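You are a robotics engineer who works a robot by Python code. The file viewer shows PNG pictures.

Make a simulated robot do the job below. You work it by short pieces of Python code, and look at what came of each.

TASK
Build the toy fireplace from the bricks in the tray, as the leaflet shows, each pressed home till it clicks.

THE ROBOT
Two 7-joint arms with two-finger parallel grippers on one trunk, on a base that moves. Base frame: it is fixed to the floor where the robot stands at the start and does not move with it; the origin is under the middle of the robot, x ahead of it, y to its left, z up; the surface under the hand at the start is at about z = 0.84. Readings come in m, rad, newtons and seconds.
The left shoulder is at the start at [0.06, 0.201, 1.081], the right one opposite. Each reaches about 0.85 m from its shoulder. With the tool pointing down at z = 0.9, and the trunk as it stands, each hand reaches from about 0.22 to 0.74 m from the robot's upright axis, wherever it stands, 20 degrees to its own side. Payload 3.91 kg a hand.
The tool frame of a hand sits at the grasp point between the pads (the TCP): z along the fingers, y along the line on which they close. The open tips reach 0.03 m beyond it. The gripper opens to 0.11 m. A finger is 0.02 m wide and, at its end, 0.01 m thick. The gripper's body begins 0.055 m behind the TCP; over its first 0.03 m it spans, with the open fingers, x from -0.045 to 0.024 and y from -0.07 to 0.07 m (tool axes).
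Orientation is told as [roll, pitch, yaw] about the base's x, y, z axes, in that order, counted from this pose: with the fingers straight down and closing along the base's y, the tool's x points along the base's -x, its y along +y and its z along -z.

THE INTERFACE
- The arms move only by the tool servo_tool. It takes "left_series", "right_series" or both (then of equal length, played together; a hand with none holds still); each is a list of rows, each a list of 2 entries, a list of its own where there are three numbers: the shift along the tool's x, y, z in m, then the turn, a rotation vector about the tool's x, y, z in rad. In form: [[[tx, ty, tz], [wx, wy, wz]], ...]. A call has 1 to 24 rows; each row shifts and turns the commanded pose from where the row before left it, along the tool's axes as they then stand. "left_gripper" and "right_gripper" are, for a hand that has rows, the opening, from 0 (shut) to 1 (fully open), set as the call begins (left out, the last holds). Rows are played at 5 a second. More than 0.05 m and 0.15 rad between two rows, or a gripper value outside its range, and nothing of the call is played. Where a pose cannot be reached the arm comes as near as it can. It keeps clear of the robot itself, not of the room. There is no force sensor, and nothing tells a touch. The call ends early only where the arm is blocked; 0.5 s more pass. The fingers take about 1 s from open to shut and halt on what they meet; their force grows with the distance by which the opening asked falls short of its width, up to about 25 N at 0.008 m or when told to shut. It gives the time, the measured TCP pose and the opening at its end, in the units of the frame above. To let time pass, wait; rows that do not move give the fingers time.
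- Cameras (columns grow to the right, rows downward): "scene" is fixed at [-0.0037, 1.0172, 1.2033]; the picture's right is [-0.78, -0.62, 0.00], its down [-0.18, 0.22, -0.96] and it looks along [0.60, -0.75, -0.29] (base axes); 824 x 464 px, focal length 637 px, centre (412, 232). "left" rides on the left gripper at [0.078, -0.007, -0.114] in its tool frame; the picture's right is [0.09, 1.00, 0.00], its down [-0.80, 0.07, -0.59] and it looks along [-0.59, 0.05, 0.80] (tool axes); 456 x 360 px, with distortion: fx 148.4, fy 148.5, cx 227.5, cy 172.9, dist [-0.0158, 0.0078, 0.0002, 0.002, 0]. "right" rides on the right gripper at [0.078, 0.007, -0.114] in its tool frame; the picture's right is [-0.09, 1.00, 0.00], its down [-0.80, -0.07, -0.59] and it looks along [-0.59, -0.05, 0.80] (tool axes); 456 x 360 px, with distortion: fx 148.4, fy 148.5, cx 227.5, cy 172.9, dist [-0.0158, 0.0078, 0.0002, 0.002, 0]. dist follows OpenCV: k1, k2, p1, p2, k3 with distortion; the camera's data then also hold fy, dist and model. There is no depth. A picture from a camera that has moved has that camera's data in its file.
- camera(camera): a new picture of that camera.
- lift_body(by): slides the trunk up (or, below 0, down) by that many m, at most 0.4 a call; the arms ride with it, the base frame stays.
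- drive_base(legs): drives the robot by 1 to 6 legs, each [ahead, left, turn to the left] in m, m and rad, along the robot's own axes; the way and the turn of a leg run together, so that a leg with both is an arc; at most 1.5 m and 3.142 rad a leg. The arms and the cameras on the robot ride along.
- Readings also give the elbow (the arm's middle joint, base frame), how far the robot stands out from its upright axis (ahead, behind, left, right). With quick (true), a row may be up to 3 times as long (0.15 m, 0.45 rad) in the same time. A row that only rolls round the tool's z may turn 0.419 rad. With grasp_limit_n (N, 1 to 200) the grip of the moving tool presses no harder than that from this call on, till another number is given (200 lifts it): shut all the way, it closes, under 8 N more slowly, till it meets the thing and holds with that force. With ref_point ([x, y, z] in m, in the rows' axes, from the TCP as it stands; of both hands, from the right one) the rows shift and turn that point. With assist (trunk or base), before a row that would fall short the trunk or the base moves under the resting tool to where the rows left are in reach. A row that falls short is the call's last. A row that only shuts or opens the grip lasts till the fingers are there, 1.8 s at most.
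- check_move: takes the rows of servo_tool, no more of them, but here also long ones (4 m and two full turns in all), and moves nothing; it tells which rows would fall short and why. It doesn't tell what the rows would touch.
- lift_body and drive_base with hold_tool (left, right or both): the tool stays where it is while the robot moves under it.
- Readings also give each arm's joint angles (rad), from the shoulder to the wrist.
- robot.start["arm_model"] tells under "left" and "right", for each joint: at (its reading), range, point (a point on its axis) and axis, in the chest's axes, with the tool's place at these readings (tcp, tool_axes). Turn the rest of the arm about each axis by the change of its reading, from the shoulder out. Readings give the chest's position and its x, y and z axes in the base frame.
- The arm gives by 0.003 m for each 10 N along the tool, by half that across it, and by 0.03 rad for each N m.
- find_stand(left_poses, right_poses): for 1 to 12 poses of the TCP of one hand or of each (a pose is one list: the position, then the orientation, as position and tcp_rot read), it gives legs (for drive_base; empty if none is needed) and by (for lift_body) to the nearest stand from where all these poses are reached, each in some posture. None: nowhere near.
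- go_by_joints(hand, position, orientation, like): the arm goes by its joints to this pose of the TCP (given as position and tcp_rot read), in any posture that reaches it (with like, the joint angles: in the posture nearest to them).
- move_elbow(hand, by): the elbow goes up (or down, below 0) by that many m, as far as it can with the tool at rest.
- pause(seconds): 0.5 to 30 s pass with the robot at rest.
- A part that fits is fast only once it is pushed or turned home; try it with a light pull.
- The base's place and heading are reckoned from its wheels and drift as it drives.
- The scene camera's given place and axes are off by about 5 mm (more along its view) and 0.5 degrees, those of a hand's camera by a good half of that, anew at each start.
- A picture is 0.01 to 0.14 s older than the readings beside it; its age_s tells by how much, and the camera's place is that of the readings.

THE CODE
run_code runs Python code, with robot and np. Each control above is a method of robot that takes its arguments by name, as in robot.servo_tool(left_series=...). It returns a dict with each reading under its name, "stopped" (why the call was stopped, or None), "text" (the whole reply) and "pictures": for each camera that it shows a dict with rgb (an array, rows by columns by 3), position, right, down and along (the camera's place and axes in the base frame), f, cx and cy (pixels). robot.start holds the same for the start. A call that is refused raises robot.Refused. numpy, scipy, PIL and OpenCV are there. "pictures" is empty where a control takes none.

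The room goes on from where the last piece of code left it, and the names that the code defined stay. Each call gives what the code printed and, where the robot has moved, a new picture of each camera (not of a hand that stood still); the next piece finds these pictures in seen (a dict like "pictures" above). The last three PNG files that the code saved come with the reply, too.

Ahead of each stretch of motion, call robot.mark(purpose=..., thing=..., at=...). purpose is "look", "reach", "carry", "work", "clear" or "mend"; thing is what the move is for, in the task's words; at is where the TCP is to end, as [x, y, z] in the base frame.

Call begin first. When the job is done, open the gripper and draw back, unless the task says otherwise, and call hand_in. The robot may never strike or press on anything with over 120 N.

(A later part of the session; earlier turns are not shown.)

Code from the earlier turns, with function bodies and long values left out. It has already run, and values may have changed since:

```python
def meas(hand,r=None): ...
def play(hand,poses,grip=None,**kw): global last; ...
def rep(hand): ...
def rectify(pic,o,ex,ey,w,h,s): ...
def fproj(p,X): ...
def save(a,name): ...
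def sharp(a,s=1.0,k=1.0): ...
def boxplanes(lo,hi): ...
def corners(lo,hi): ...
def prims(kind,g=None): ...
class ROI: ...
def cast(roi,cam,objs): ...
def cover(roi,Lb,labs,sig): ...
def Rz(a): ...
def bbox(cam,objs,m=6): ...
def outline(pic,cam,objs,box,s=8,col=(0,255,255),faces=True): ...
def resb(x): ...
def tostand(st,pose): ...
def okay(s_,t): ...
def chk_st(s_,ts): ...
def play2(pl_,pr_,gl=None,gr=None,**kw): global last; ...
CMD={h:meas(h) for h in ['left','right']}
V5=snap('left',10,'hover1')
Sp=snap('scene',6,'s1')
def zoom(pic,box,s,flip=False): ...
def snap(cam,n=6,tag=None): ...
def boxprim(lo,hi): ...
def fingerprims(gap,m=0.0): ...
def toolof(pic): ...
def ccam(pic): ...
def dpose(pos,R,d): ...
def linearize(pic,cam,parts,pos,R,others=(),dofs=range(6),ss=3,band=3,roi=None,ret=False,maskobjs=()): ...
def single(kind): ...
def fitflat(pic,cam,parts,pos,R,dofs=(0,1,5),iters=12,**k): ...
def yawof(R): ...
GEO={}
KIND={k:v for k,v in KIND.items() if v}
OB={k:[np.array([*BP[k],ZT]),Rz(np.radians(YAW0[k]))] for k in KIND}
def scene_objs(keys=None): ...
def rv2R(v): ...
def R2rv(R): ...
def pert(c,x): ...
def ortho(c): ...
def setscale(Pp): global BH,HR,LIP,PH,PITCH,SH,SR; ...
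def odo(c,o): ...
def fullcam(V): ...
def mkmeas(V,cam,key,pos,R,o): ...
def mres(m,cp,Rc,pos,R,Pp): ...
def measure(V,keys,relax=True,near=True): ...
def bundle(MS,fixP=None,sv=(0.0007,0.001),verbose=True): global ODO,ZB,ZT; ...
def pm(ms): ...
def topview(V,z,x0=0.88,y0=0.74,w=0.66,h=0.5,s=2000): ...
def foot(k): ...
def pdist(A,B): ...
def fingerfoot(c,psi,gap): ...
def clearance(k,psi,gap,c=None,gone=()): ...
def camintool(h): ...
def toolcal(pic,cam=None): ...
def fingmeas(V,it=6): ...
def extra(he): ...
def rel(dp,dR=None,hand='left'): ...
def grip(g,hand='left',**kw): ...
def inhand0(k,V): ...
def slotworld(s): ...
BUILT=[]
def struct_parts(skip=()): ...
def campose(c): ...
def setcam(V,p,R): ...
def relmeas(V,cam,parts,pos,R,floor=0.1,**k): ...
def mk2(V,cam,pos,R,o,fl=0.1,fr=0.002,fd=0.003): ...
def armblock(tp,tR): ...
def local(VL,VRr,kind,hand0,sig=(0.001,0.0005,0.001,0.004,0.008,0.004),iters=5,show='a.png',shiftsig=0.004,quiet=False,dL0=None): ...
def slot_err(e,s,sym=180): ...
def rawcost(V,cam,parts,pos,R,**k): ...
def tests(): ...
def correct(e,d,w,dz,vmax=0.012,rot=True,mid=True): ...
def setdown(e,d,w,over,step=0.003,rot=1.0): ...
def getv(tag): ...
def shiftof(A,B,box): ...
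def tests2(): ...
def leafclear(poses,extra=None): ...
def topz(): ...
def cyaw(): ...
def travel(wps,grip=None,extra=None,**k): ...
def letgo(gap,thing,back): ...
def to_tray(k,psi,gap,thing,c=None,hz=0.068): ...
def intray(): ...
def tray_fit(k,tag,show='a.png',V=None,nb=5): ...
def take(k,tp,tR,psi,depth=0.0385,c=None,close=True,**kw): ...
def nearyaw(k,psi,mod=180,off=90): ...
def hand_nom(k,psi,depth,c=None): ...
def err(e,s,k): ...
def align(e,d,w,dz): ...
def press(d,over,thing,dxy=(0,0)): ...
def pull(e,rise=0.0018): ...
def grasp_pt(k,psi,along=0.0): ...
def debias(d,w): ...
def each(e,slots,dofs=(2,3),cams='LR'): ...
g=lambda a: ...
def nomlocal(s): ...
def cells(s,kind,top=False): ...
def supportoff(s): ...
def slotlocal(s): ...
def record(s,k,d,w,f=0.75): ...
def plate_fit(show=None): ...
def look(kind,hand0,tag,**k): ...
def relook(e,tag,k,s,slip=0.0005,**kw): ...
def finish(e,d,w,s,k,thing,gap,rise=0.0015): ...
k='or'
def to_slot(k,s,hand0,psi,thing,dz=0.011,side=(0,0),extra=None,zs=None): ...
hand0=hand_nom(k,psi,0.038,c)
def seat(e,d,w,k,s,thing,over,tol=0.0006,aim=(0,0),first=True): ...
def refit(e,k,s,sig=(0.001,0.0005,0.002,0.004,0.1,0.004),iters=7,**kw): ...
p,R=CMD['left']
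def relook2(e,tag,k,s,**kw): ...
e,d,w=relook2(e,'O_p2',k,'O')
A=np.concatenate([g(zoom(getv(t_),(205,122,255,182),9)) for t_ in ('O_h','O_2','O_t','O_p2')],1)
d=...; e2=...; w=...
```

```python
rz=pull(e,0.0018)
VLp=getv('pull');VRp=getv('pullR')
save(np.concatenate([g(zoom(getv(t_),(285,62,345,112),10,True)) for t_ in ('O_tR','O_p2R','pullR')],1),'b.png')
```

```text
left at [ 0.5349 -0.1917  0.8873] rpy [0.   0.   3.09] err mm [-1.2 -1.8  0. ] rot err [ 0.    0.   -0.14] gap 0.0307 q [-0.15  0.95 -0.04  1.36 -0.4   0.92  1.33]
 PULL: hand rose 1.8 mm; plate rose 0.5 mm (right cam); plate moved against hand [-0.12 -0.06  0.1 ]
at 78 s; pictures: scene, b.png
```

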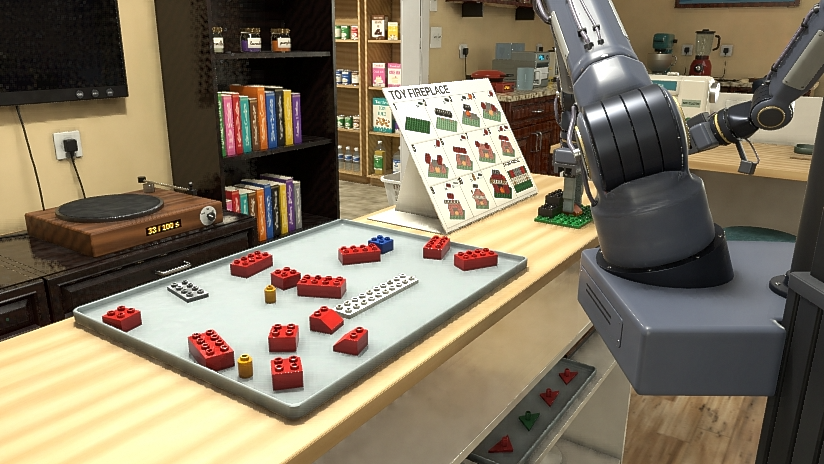

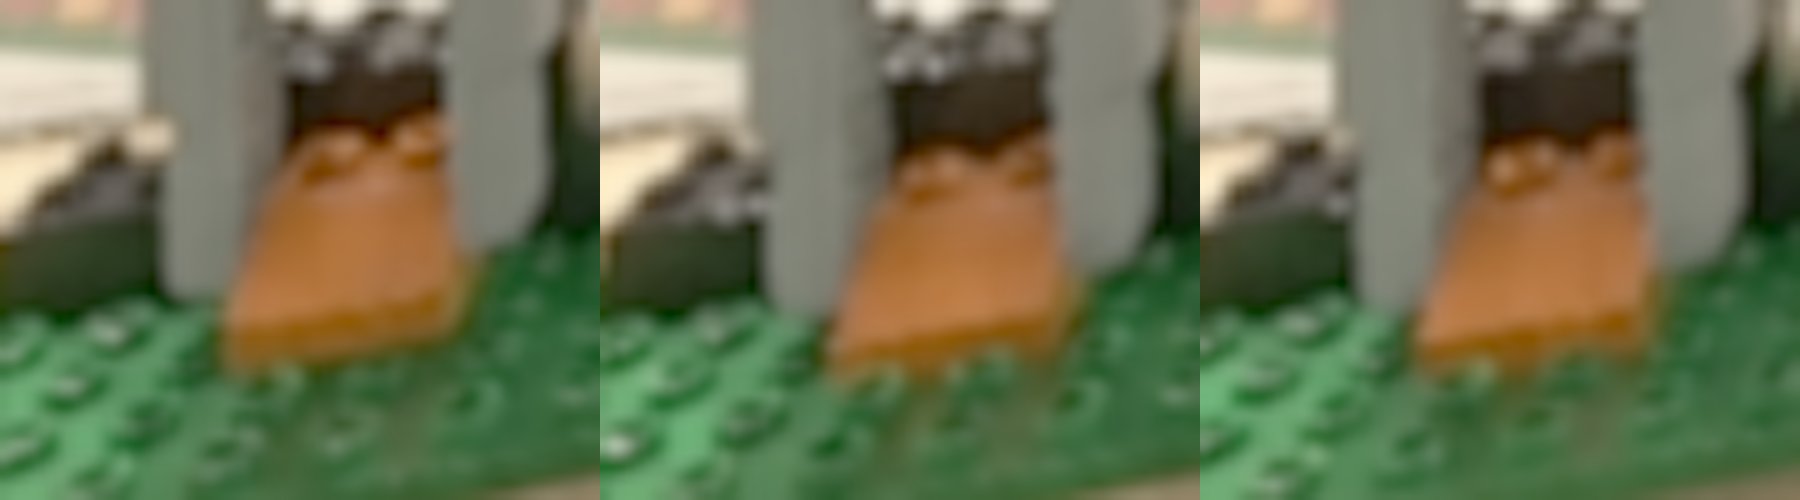

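```python
record('O',k,d,w);letgo(0.043,'orange slope',0.0015)
k='r22b';psi=nearyaw(k,0,off=0);print(psi,clearance(k,psi,0.046,gone=[j for s,j in BUILT]));TOFF=np.array([-0.001,-0.0033,-0.0015])
to_tray(k,psi,0.043,'red 2x2 brick',c=grasp_pt(k,psi))
V,tp,tR=tray_fit(k,'r22b_h');Vp,cam=plate_fit('b.png')
def partcheck(Vp,cam,s,dofs):
    k_=dict(BUILT)[s];bp,bR=OB['base'];oth=[(pr,bp+bR@lp,bR@lR,g_) for pr,lp,lR,g_ in struct_parts(skip=[s])];sp,sR=slotworld(s)
    p,R,o=fitflat(Vp,cam,single(KIND[k_]),sp,sR,dofs=dofs,others=oth,iters=8)
    if o: print(' check',s,(bR.T@(p-sp)*1e3).round(2),np.degrees(bR.T@R2rv(R@sR.T)).round(2),round(o['rms'],1))
for s in ['A','B','C']: partcheck(Vp,cam,s,(2,3))
partcheck(Vp,cam,'O',(2,3,4));partcheck(Vp,cam,'O',(2,))
```

```text
as built O [-0.05 -0.03 -2.89]
left at [ 0.5336 -0.1927  0.8856] rpy [-0.06  0.11  3.27] err mm [-2.5 -2.8 -0.2] rot err [-0.06  0.11  0.04] gap 0.0425 q [-0.15  0.95 -0.04  1.36 -0.4   0.92  1.33]
-4.7310387172166575 [('y2', 21.0), ('r24b', 22.3)]
 rows 18 leaflet clearance 0.047
left at [0.6826 0.4505 0.9144] rpy [-0.11 -0.17 -4.58] err mm [-1.6 -2.9  0.4] rot err [-0.13 -0.16  0.15] gap 0.0425 q [ 1.14  0.42 -0.27  1.55  0.06  0.84 -0.59]
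 dv [-0.9  0.   0.7  0.7 -0.2 -0.7] r22b moved [-0.4  0.3  5.7] [('r22b', 2), ('y2', 2), ('r24b', 0), ('r24c', 1), ('blue', 0), ('r22c', 0)] true-cmd [-0.9 -3.4 -1.4]
 part in tool [ 2.6 -0.1 68.1] yaw -4.4 tool [-0.01 -0.09 -4.4 ]
 plate [ 0.5301 -0.1956  0.8396] 3.06 moved [-1.1  0.7  0. ] 7.4
 check A [-0.   0.   0.4] [0.51 0.   0.  ] 6.2
 check B [ 0.   -0.    0.47] [ 1.04  0.01 -0.  ] 6.7
 check C [ 0.   -0.   -0.07] [ 0.29  0.   -0.  ] 6.8
 check O [0.   0.   0.62] [ 1.   -0.53 -0.  ] 6.1
 check O [0.   0.   0.42] [0. 0. 0.] 6.2
at 84 s; pictures: scene, left, a.png, b.png
```

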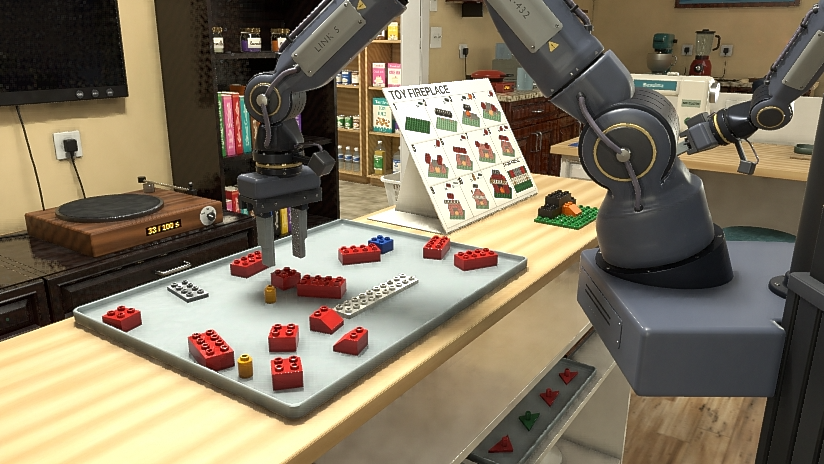

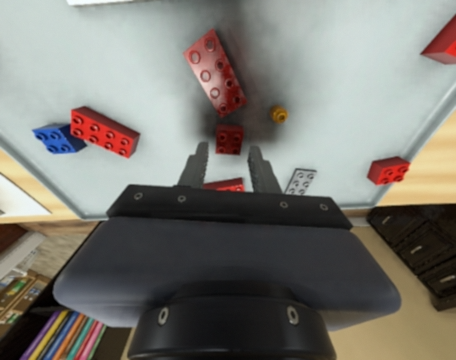

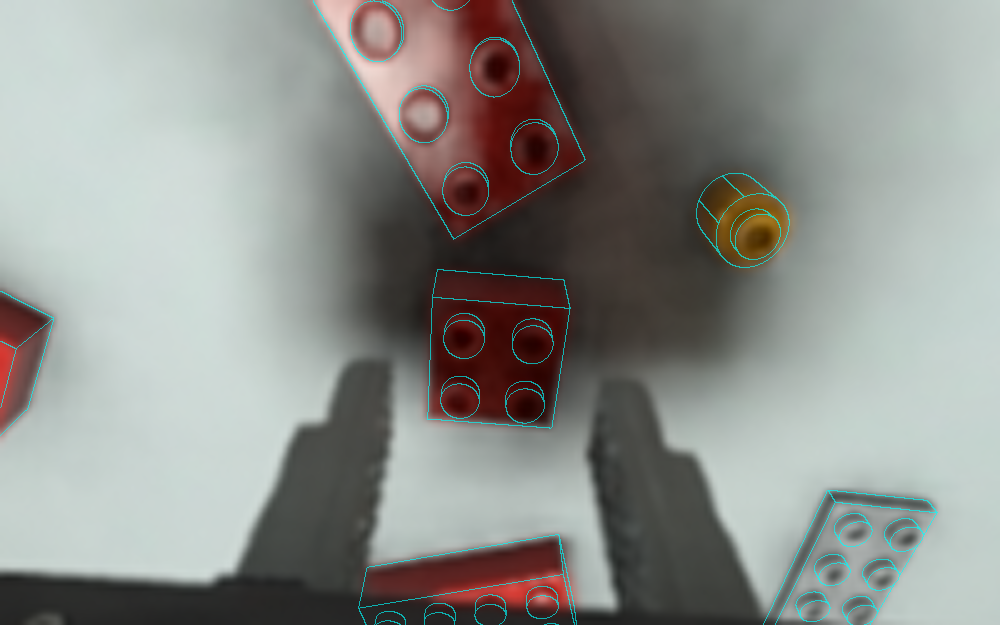

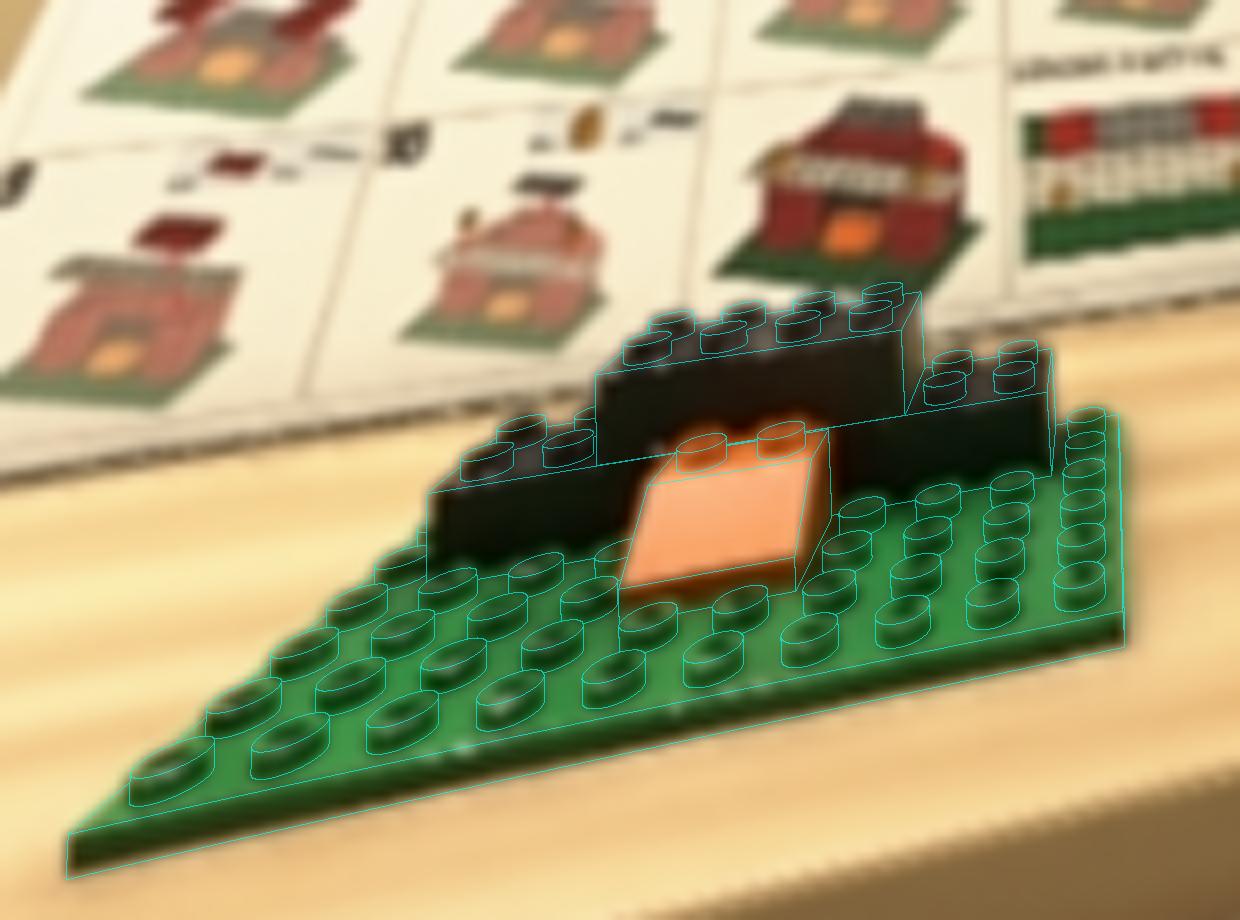

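```python
POFF0=np.array([-0.0028,-0.0048,-0.0022]);POFF90=np.array([-0.0042,-0.0065,-0.002]);POFF=POFF0
psi=nearyaw(k,psi,off=0);c=grasp_pt(k,psi);take(k,tp,tR,psi,c=c,depth=0.0385)
hand0=hand_nom(k,psi,0.0378,c)
to_slot(k,'P1',hand0,0,'red 2x2 brick',side=(-0.0035,0.001))
e=look(KIND[k],hand0,'P1_h',dL0=POFF);d,w=debias(*err(e,'P1',k))
```

```text
left at [0.6817 0.4516 0.8849] rpy [-0.23 -0.06 -4.58] err mm [-2.  -2.2  0.1] rot err [-0.23 -0.04  0.15] gap 0.0425 q [ 1.17  0.48 -0.26  1.56  0.08  0.77 -0.61]
left at [0.6825 0.4526 0.885 ] rpy [-0.06  0.06 -4.47] err mm [-1.2 -1.2  0.2] rot err [-0.05  0.06  0.27] gap 0.0303 q [ 1.16  0.48 -0.26  1.56  0.08  0.78 -0.61]
 rows 18 leaflet clearance 0.047
left at [ 0.528  -0.1442  0.8954] rpy [ 0.06 -0.06  3.21] err mm [-0.8 -2.2 -1.5] rot err [ 0.06 -0.05  0.14] gap 0.0303 q [-0.12  0.82 -0.03  1.56 -0.44  0.85  1.35]
 dL [-3.5 -4.8 -2.2  0.7 -1.6  0.8] dR [ 0.   0.   0.  -0.  -0.2 -0.5] dHand [-0.2 -0.1 -0.1 -0.7 -1.4  1.4] plate [-0.1 -0.   1. ] step 0.09 [('Ls', 0.3, 7.0), ('Lh', 1.5, 7.5), ('Rs', 0.3, 5.9), ('Rh', 0.8, 3.9)]
 true-reading [-2.7 -2.6 -0.7] true-cmd [-3.5 -4.8 -2.2] in hand [ 1.8 -0.6 37.7]
 part - slot P1: mm [-3.88  1.02 11.11] deg [0.11 0.01 0.08]
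at 91 s; pictures: scene, left, a.png
```

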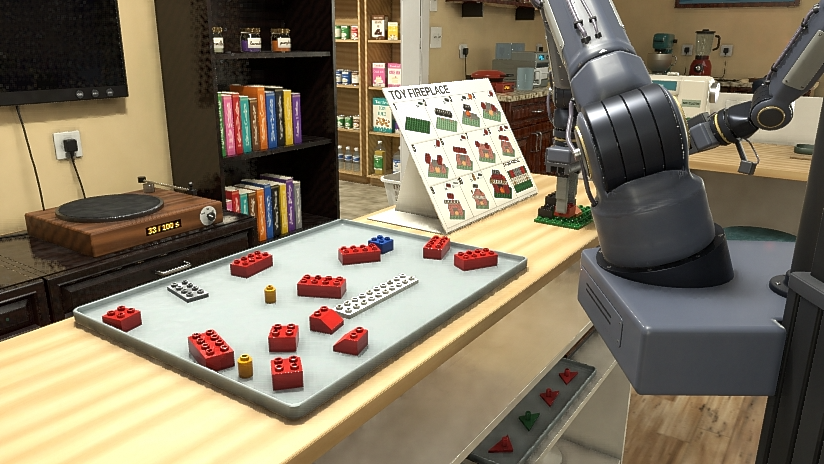

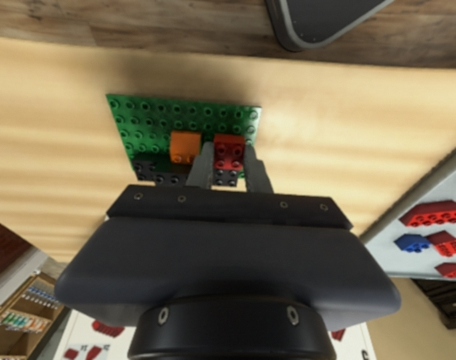

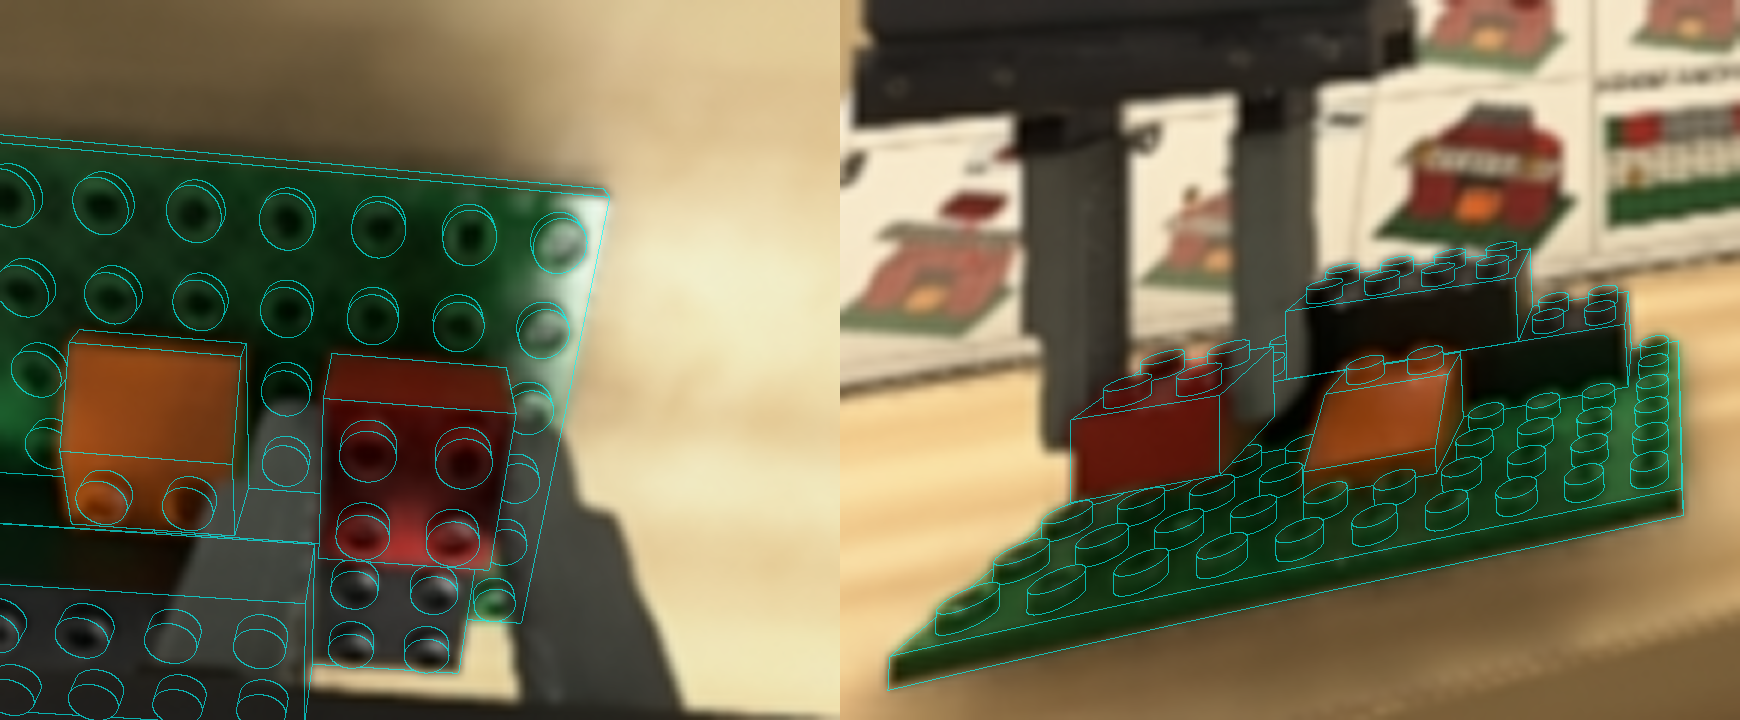

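```python
e,d,w,ok=seat(e,d,w,k,'P1','red 2x2 brick',0.0105)
```

```text
left at [ 0.532  -0.1447  0.891 ] rpy [0.06 0.   3.09] err mm [-0.7 -1.9 -0.6] rot err [0.06 0.   0.03] gap 0.0303 q [-0.11  0.83 -0.03  1.55 -0.44  0.84  1.35]
 dL [-3.3 -4.9 -2.  -0.5 -0.8  1.1] dR [ 0.  -0.   0.  -0.3 -0.2 -0.2] dHand [ 0.  -0.  -0.   0.   3.8  1.2] plate [-0.3  0.   0.7] step 0.11 [('Ls', 0.1, 6.8), ('Lh', 1.4, 6.7), ('Rs', 0.3, 6.1), ('Rh', 0.6, 3.8)]
 true-reading [-2.5 -3.1 -1.3] true-cmd [-3.3 -4.9 -2. ] in hand [ 1.9 -0.6 37.6]
 part - slot P1: mm [ 0.42 -0.23  6.1 ] deg [0.11 0.33 0.04]
left at [ 0.5323 -0.1454  0.8891] rpy [ 0.   -0.06  3.27] err mm [-0.1 -2.7  2.6] rot err [ 0.   -0.06  0.2 ] gap 0.0303 q [-0.11  0.84 -0.03  1.55 -0.44  0.84  1.35]
 dL [-2.9 -5.2  0.8  1.1  0.   0. ] dR [-0.   0.1  0.   0.1 -0.  -0.1] dHand [ 0.  -0.  -0.1 -0.3 -0.5  2.2] plate [-0.  -0.4 -3.3] step 0.13 [('Ls', 0.1, 6.8), ('Lh', 1.1, 6.3), ('Rs', 0.2, 5.9), ('Rh', 1.0, 4.0)]
 true-reading [-2.8 -2.4 -1.8] true-cmd [-2.9 -5.2  0.8] in hand [ 1.9 -0.7 37.6]
 part - slot P1: mm [0.24 0.12 3.83] deg [0.17 0.16 0.1 ]
left at [ 0.5317 -0.1449  0.8861] rpy [ 0.11 -0.17  3.38] err mm [-0.7 -2.2 11.1] rot err [ 0.12 -0.17  0.32] gap 0.0303 q [-0.11  0.85 -0.04  1.54 -0.45  0.83  1.35]
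 dL [-3.3 -5.8  9.   1.7  0.5 -0. ] dR [ 0.1  0.  -0.  -0.1  0.3 -0.2] dHand [ 0.1 -0.  -0.  -0.2  3.9  1.7] plate [-0.1 -0.6  1.2] step 0.21 [('Ls', 0.2, 6.8), ('Lh', 1.5, 6.4), ('Rs', 0.2, 6.2), ('Rh', 0.6, 4.5)]
 true-reading [-2.6 -3.5 -2.1] true-cmd [-3.3 -5.8  9. ] in hand [ 2.  -0.7 37.5]
 part - slot P1: mm [0.04 0.17 0.59] deg [0.24 0.22 0.21]
at 94 s; pictures: scene, left, a.png
```

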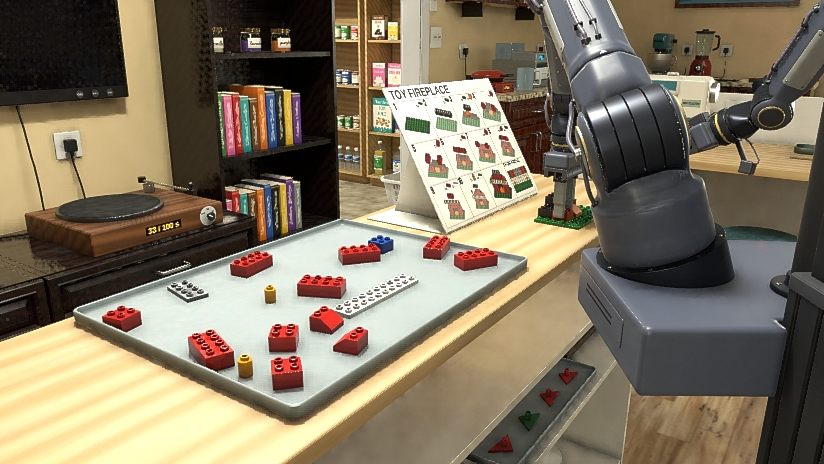

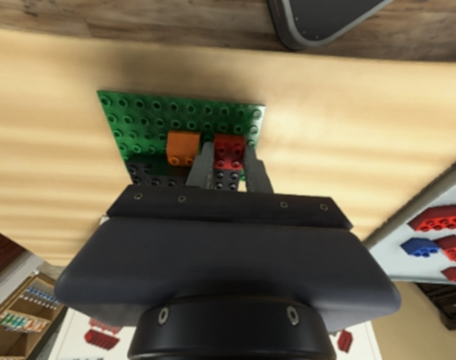

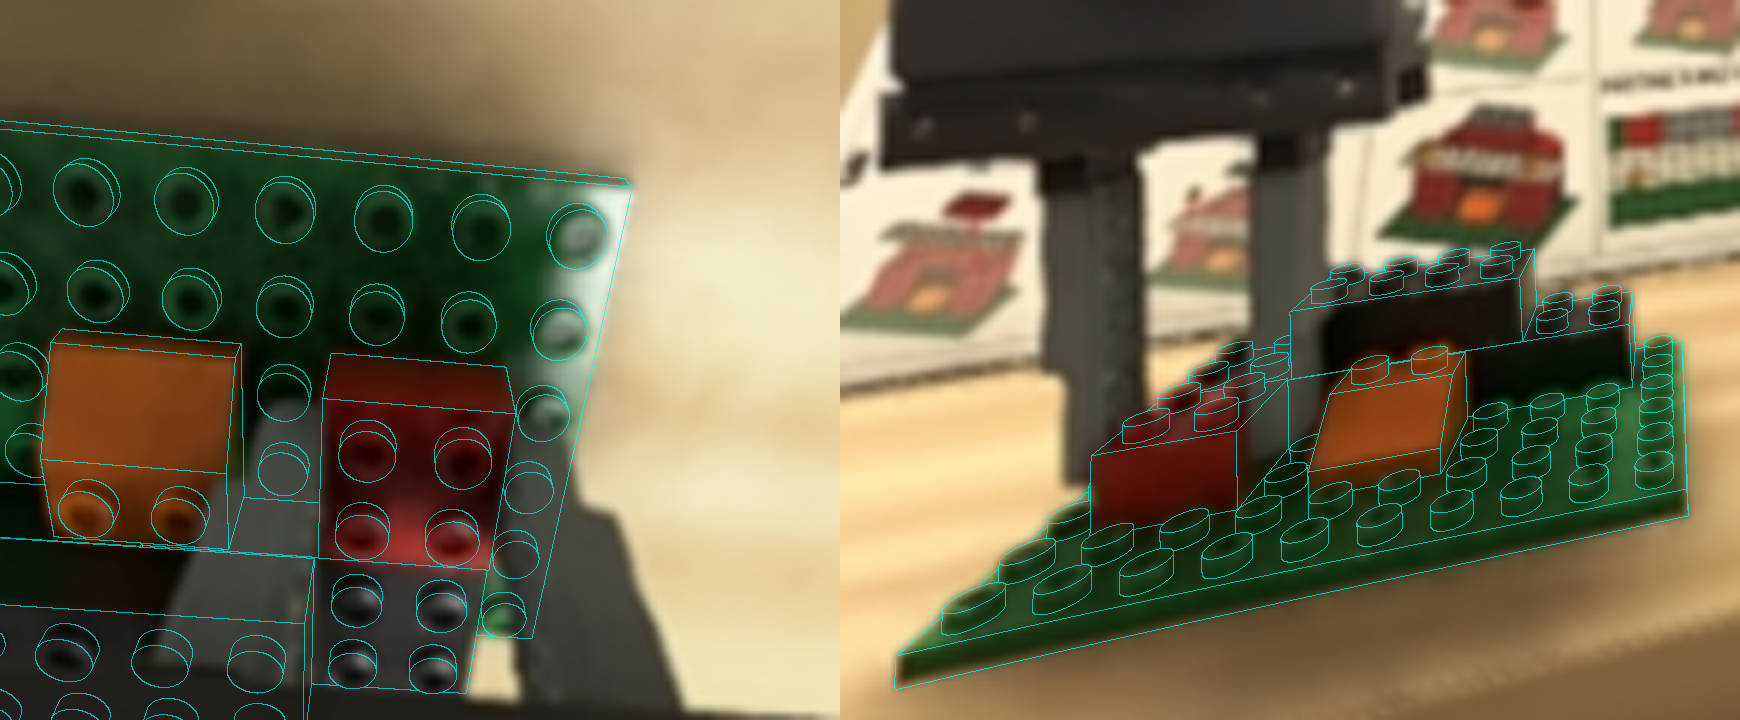

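```python
finish(e,d,w,'P1',k,'red 2x2 brick',0.0362,rise=0.002)
gone=lambda:[j for s,j in BUILT]
k='r22d';psi=nearyaw(k,40,off=0);print(psi,clearance(k,psi,0.046,gone=gone()))
to_tray(k,psi,0.043,'red 2x2 brick',c=grasp_pt(k,psi))
V,tp,tR=tray_fit(k,'r22d_h');Vp,cam=plate_fit();partcheck(Vp,cam,'P1',(2,))
```

```text
left at [ 0.5311 -0.1454  0.8876] rpy [0.06 0.11 3.04] err mm [-1.3 -2.7 -0.5] rot err [ 0.05  0.12 -0.03] gap 0.0303 q [-0.11  0.84 -0.04  1.55 -0.44  0.84  1.34]
 PULL: hand rose 1.5 mm; plate rose 1.7 mm (right cam); plate moved against hand [ 0.04 -0.06 -0.1 ]
 as built P1 [0.03 0.13 1.18]
left at [ 0.5322 -0.1458  0.8877] rpy [0.06 0.06 3.09] err mm [-0.2 -3.1  1.1] rot err [0.05 0.06 0.03] gap 0.0365 q [-0.11  0.84 -0.04  1.55 -0.44  0.84  1.35]
42.312700331776746 [('s1', 16.7), ('y1', 32.1)]
 rows 20 leaflet clearance 0.096
left at [0.5324 0.5833 0.9123] rpy [-0.17 -0.06 42.57] err mm [-1.6 -1.2 -1.7] rot err [-0.09 -0.16  0.26] gap 0.0424 q [ 1.26  0.44 -0.77  1.69  0.57  0.86 -0.62]
 dv [ 1.4  1.   0.6 -0.5  0.6  1. ] r22d moved [ 0.1 -0.   7.2] [('r22d', 1), ('s1', 2), ('y1', 1), ('s2', 0), ('r22a', 0), ('y2', 1)] true-cmd [-2.8  0.1 -2.6]
 part in tool [ 2.8 -4.2 67. ] yaw 42.7 tool [-0.13  0.14 42.56]
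 plate [ 0.5296 -0.1959  0.8396] 2.87 moved [0.  0.7 0. ] 6.9
 check P1 [0.   0.   0.11] [0. 0. 0.] 5.4
at 101 s; pictures: scene, left, a.png
```

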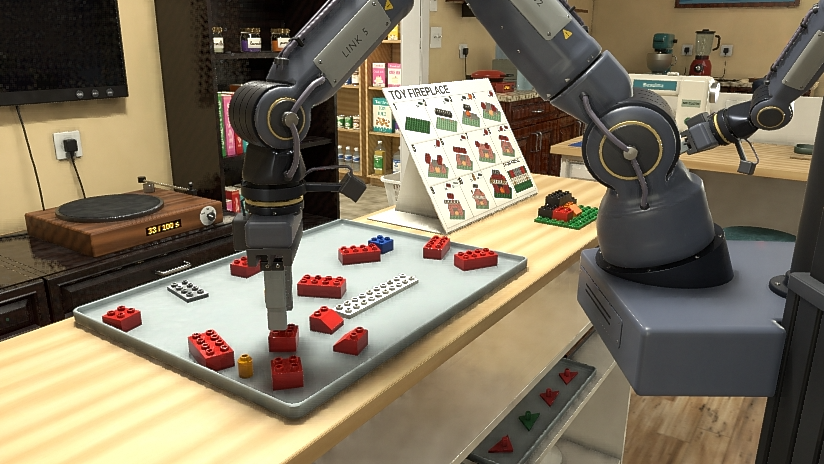

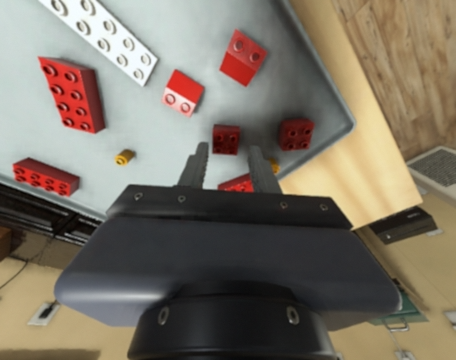

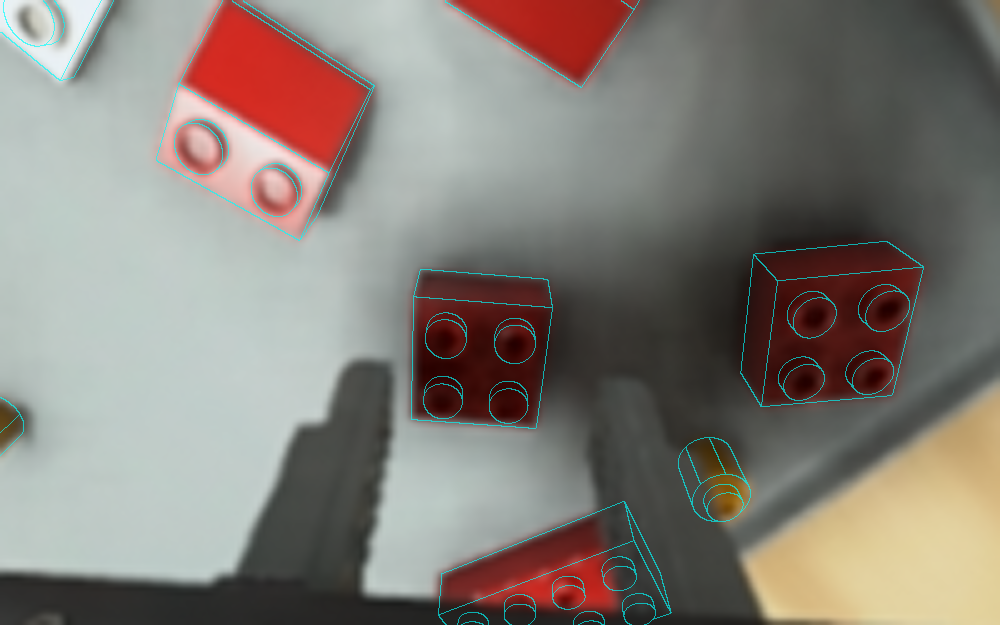

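```python
psi=nearyaw(k,psi,off=0);c=grasp_pt(k,psi);take(k,tp,tR,psi,c=c,depth=0.0385)
hand0=hand_nom(k,psi,0.0378,c)
to_slot(k,'P2',hand0,0,'red 2x2 brick',side=(-0.0035,-0.001))
e=look(KIND[k],hand0,'P2_h',dL0=POFF);d,w=debias(*err(e,'P2',k))
```

```text
left at [0.5343 0.5798 0.8852] rpy [-0.23 -0.06 42.46] err mm [-1.6 -1.2 -0.8] rot err [-0.13 -0.2  -0.03] gap 0.0424 q [ 1.28  0.49 -0.73  1.7   0.62  0.8  -0.64]
left at [0.5344 0.5799 0.8862] rpy [-0.11  0.06 42.46] err mm [-1.5 -1.1  0.2] rot err [-0.12 -0.04 -0.02] gap 0.0306 q [ 1.28  0.5  -0.73  1.7   0.62  0.8  -0.64]
 rows 22 leaflet clearance 0.096
left at [ 0.532  -0.2414  0.8964] rpy [-0.06  0.    2.98] err mm [-1.3 -2.4 -0.5] rot err [-0.06 -0.    0.11] gap 0.0306 q [-0.19  1.05 -0.02  1.14 -0.38  1.05  1.34]
 dL [-2.9 -4.6 -2.3  0.3 -2.5 -0. ] dR [-0.   0.   0.   0.5 -0.  -0.6] dHand [ 0.1 -0.1  0.5 -1.7  0.7  1.2] plate [-0.1  0.1  2. ] step 0.15 [('Ls', 1.2, 19.6), ('Lh', 0.8, 7.8), ('Rs', 0.9, 7.8), ('Rh', 3.1, 4.2)]
 true-reading [-1.5 -2.2 -1.8] true-cmd [-2.9 -4.6 -2.3] in hand [ 2.1 -0.6 38.3]
 part - slot P2: mm [-3.63 -1.   10.32] deg [0.15 0.04 0.03]
at 107 s; pictures: scene, left, a.png
```

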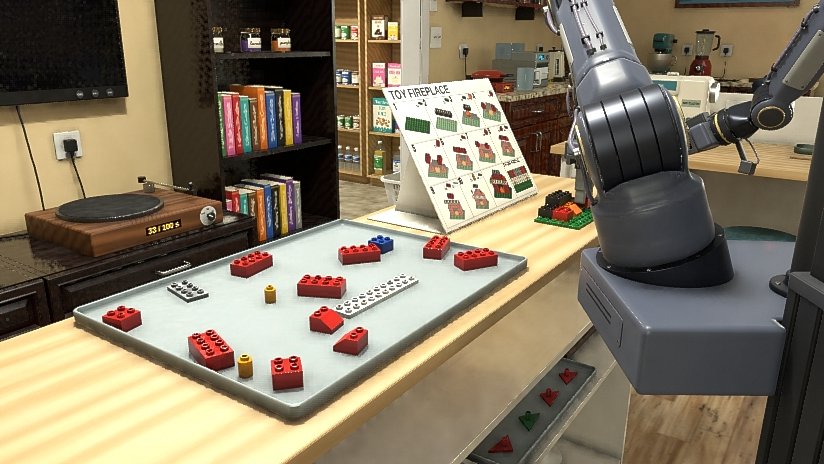

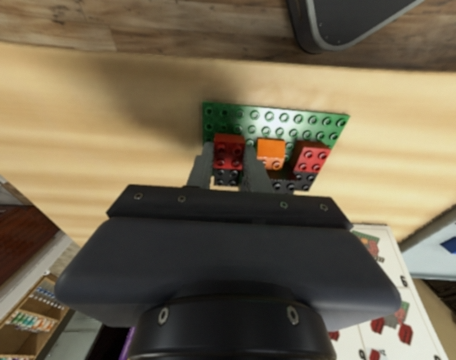

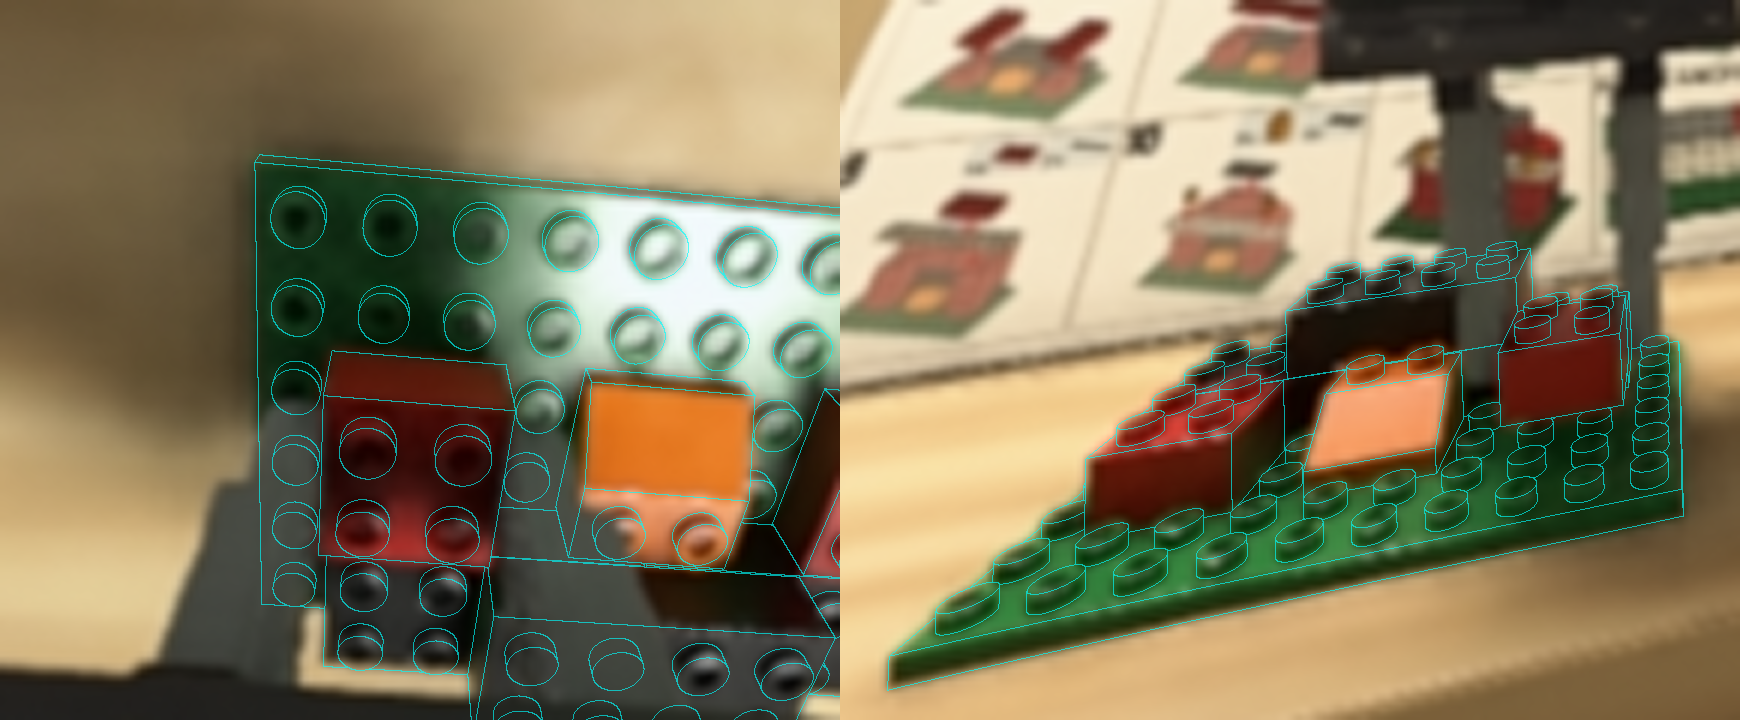

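```python
e,d,w,ok=seat(e,d,w,k,'P2','red 2x2 brick',0.0105,aim=(0.0003,0))
```

```text
left at [ 0.536  -0.2403  0.8936] rpy [0.06 0.   2.98] err mm [-1.2 -2.5  1.2] rot err [0.06 0.   0.11] gap 0.0306 q [-0.18  1.06 -0.02  1.13 -0.38  1.04  1.33]
 dL [-3.1 -4.6 -0.7 -0.8 -1.7  0.4] dR [ 0.   0.1  0.   1.  -0.1 -0.8] dHand [-0.1  0.1  0.2 -1.3  1.9  0.1] plate [-0.   0.  -1.7] step 0.13 [('Ls', 0.8, 20.3), ('Lh', 0.3, 7.7), ('Rs', 2.0, 7.6), ('Rh', 2.0, 3.9)]
 true-reading [-1.9 -2.1 -1.9] true-cmd [-3.1 -4.6 -0.7] in hand [ 2.  -0.6 38.5]
 part - slot P2: mm [ 0.21 -0.01  7.26] deg [0.1  0.18 0.13]
left at [ 0.537  -0.241   0.8896] rpy [-0.23 -0.06  2.92] err mm [-0.3 -3.2  3.5] rot err [-0.23 -0.07  0.06] gap 0.0306 q [-0.18  1.06 -0.02  1.14 -0.39  1.03  1.33]
 dL [-2.9 -4.7  1.2 -0.  -1.8 -0.2] dR [-0.   0.1  0.1  0.7 -0.1 -0.7] dHand [-0.1  0.   0.1 -0.6  2.7  0.2] plate [0.1 0.4 0.1] step 0.06 [('Ls', 0.6, 20.1), ('Lh', 1.0, 8.1), ('Rs', 1.5, 7.6), ('Rh', 1.1, 4.1)]
 true-reading [-2.6 -1.5 -2.3] true-cmd [-2.9 -4.7  1.2] in hand [ 1.9 -0.5 38.7]
 part - slot P2: mm [ 0.59 -0.54  2.72] deg [-0.07  0.1   0.19]
left at [ 0.5365 -0.2412  0.8859] rpy [-0.06 -0.06  2.92] err mm [-0.8 -3.4 11.3] rot err [-0.05 -0.06  0.06] gap 0.0306 q [-0.17  1.08  0.    1.13 -0.41  1.03  1.34]
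 dL [-3.2 -5.2  9.6 -1.9 -3.7 -1. ] dR [ 0.   0.1 -0.   0.4  0.4 -0.7] dHand [ 0.2 -0.   0.2 -0.5  6.3  1. ] plate [ 0.  -0.4  0.7] step 0.15 [('Ls', 3.2, 18.9), ('Lh', 0.4, 7.5), ('Rs', 1.1, 7.6), ('Rh', 2.7, 4.1)]
 true-reading [-2.4 -1.7 -1.7] true-cmd [-3.2 -5.2  9.6] in hand [ 2.1 -0.5 38.9]
 part - slot P2: mm [ 0.07 -0.62 -0.61] deg [-0.08  0.27 -0.1 ]
at 110 s; pictures: scene, left, a.png
```

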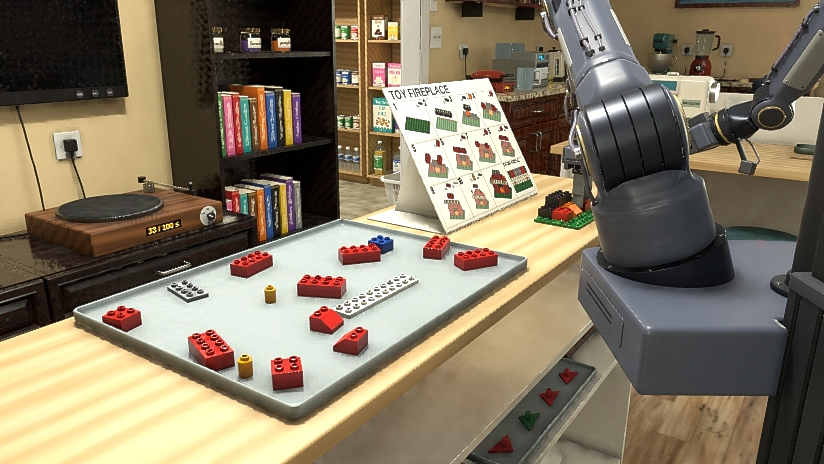

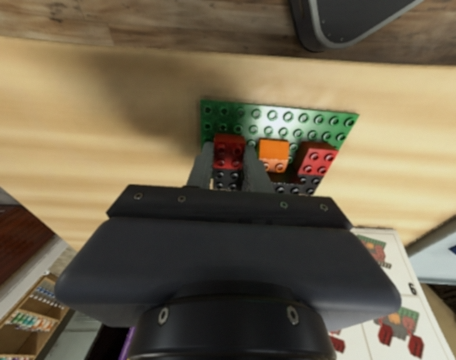

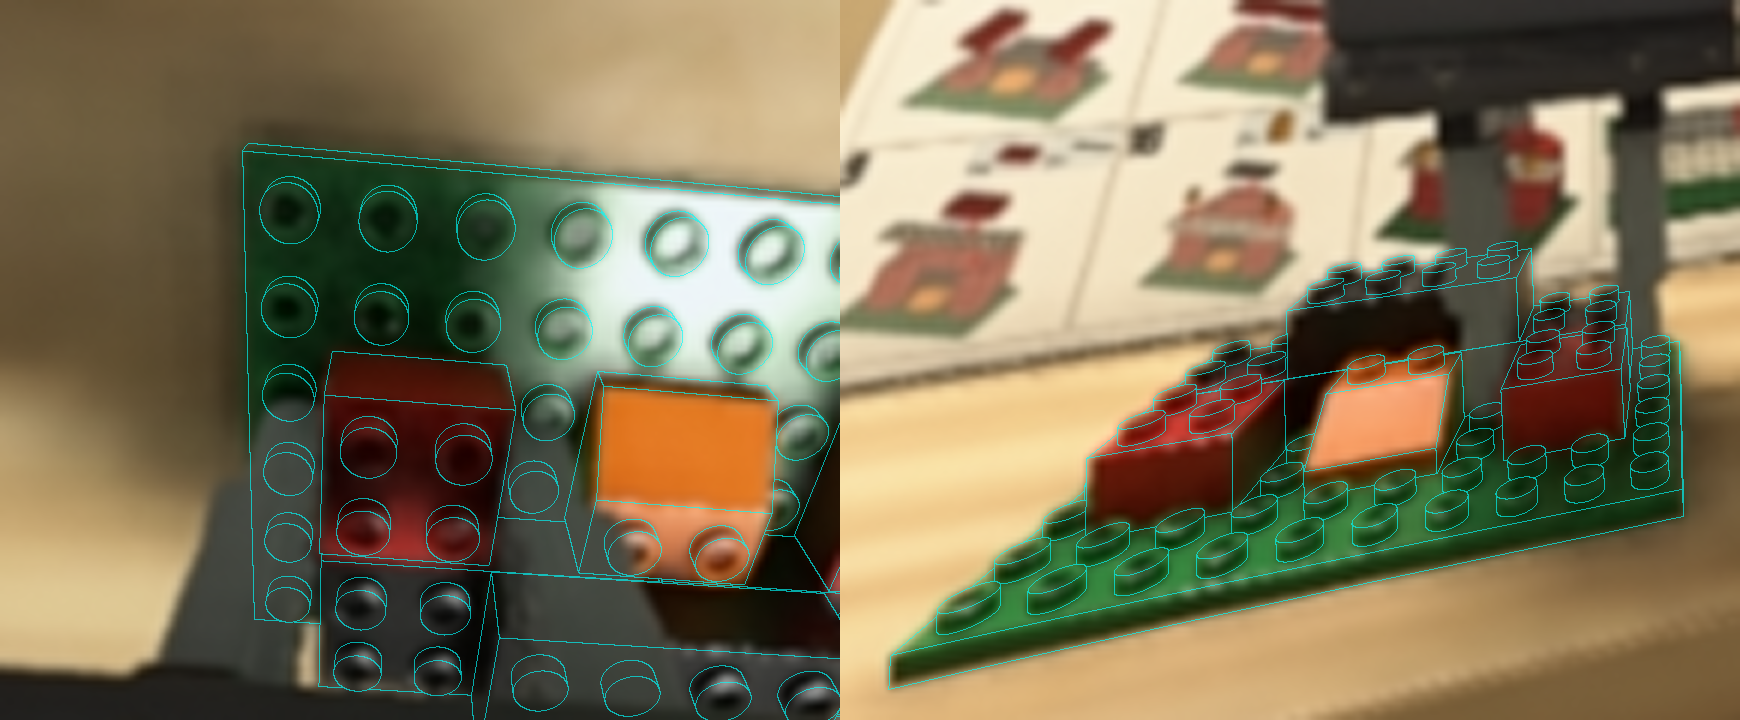

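```python
finish(e,d,w,'P2',k,'red 2x2 brick',0.0362,rise=0.002)
k='r24b';psi=nearyaw(k,-60,off=0);print(psi,clearance(k,psi,0.076,gone=gone()))
TOFF=np.array([-0.0012,-0.003,-0.0015])
to_tray(k,psi,0.073,'red 2x4 brick',c=grasp_pt(k,psi))
V,tp,tR=tray_fit(k,'r24b_h');Vp,cam=plate_fit('b.png');partcheck(Vp,cam,'P2',(2,))
```

```text
left at [ 0.5357 -0.2401  0.8864] rpy [0.06 0.06 2.92] err mm [-1.6 -2.3 -1.5] rot err [0.05 0.06 0.06] gap 0.0305 q [-0.17  1.07  0.    1.14 -0.41  1.03  1.34]
 PULL: hand rose 0.5 mm; plate rose 0.4 mm (right cam); plate moved against hand [-0.02 -0.    0.03]
 as built P2 [ 0.06 -0.46 -2.75]
left at [ 0.5362 -0.2409  0.8867] rpy [0.06 0.06 3.04] err mm [-1.1 -3.1  0.3] rot err [0.05 0.06 0.17] gap 0.0365 q [-0.17  1.07  0.    1.14 -0.41  1.03  1.34]
-59.70396427247314 [('white', 8.2), ('y2', 24.8)]
 rows 19 leaflet clearance 0.061
left at [0.6167 0.4399 0.913 ] rpy [ -0.17   0.23 -59.42] err mm [-1.9 -0.1 -1. ] rot err [0.11 0.26 0.29] gap 0.0725 q [ 1.21  0.28 -0.23  1.81  0.01  0.71 -1.57]
 dv [-0.8  0.3  0.6 -1.3 -1.  -0.6] r24b moved [0.3 0.2 4.2] [('r24b', 3), ('y2', 3), ('white', 0), ('s1', 1)] true-cmd [-3.  -1.5 -1.9]
 part in tool [-0.3  0.8 67.6] yaw -59.5 tool [ -0.14   0.15 -59.29]
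 plate [ 0.5295 -0.1945  0.8396] 2.88 moved [-0.1  1.2  0. ] 7.3
 check P2 [ 0.    0.   -0.21] [0. 0. 0.] 6.3
at 117 s; pictures: scene, left, a.png, b.png
```

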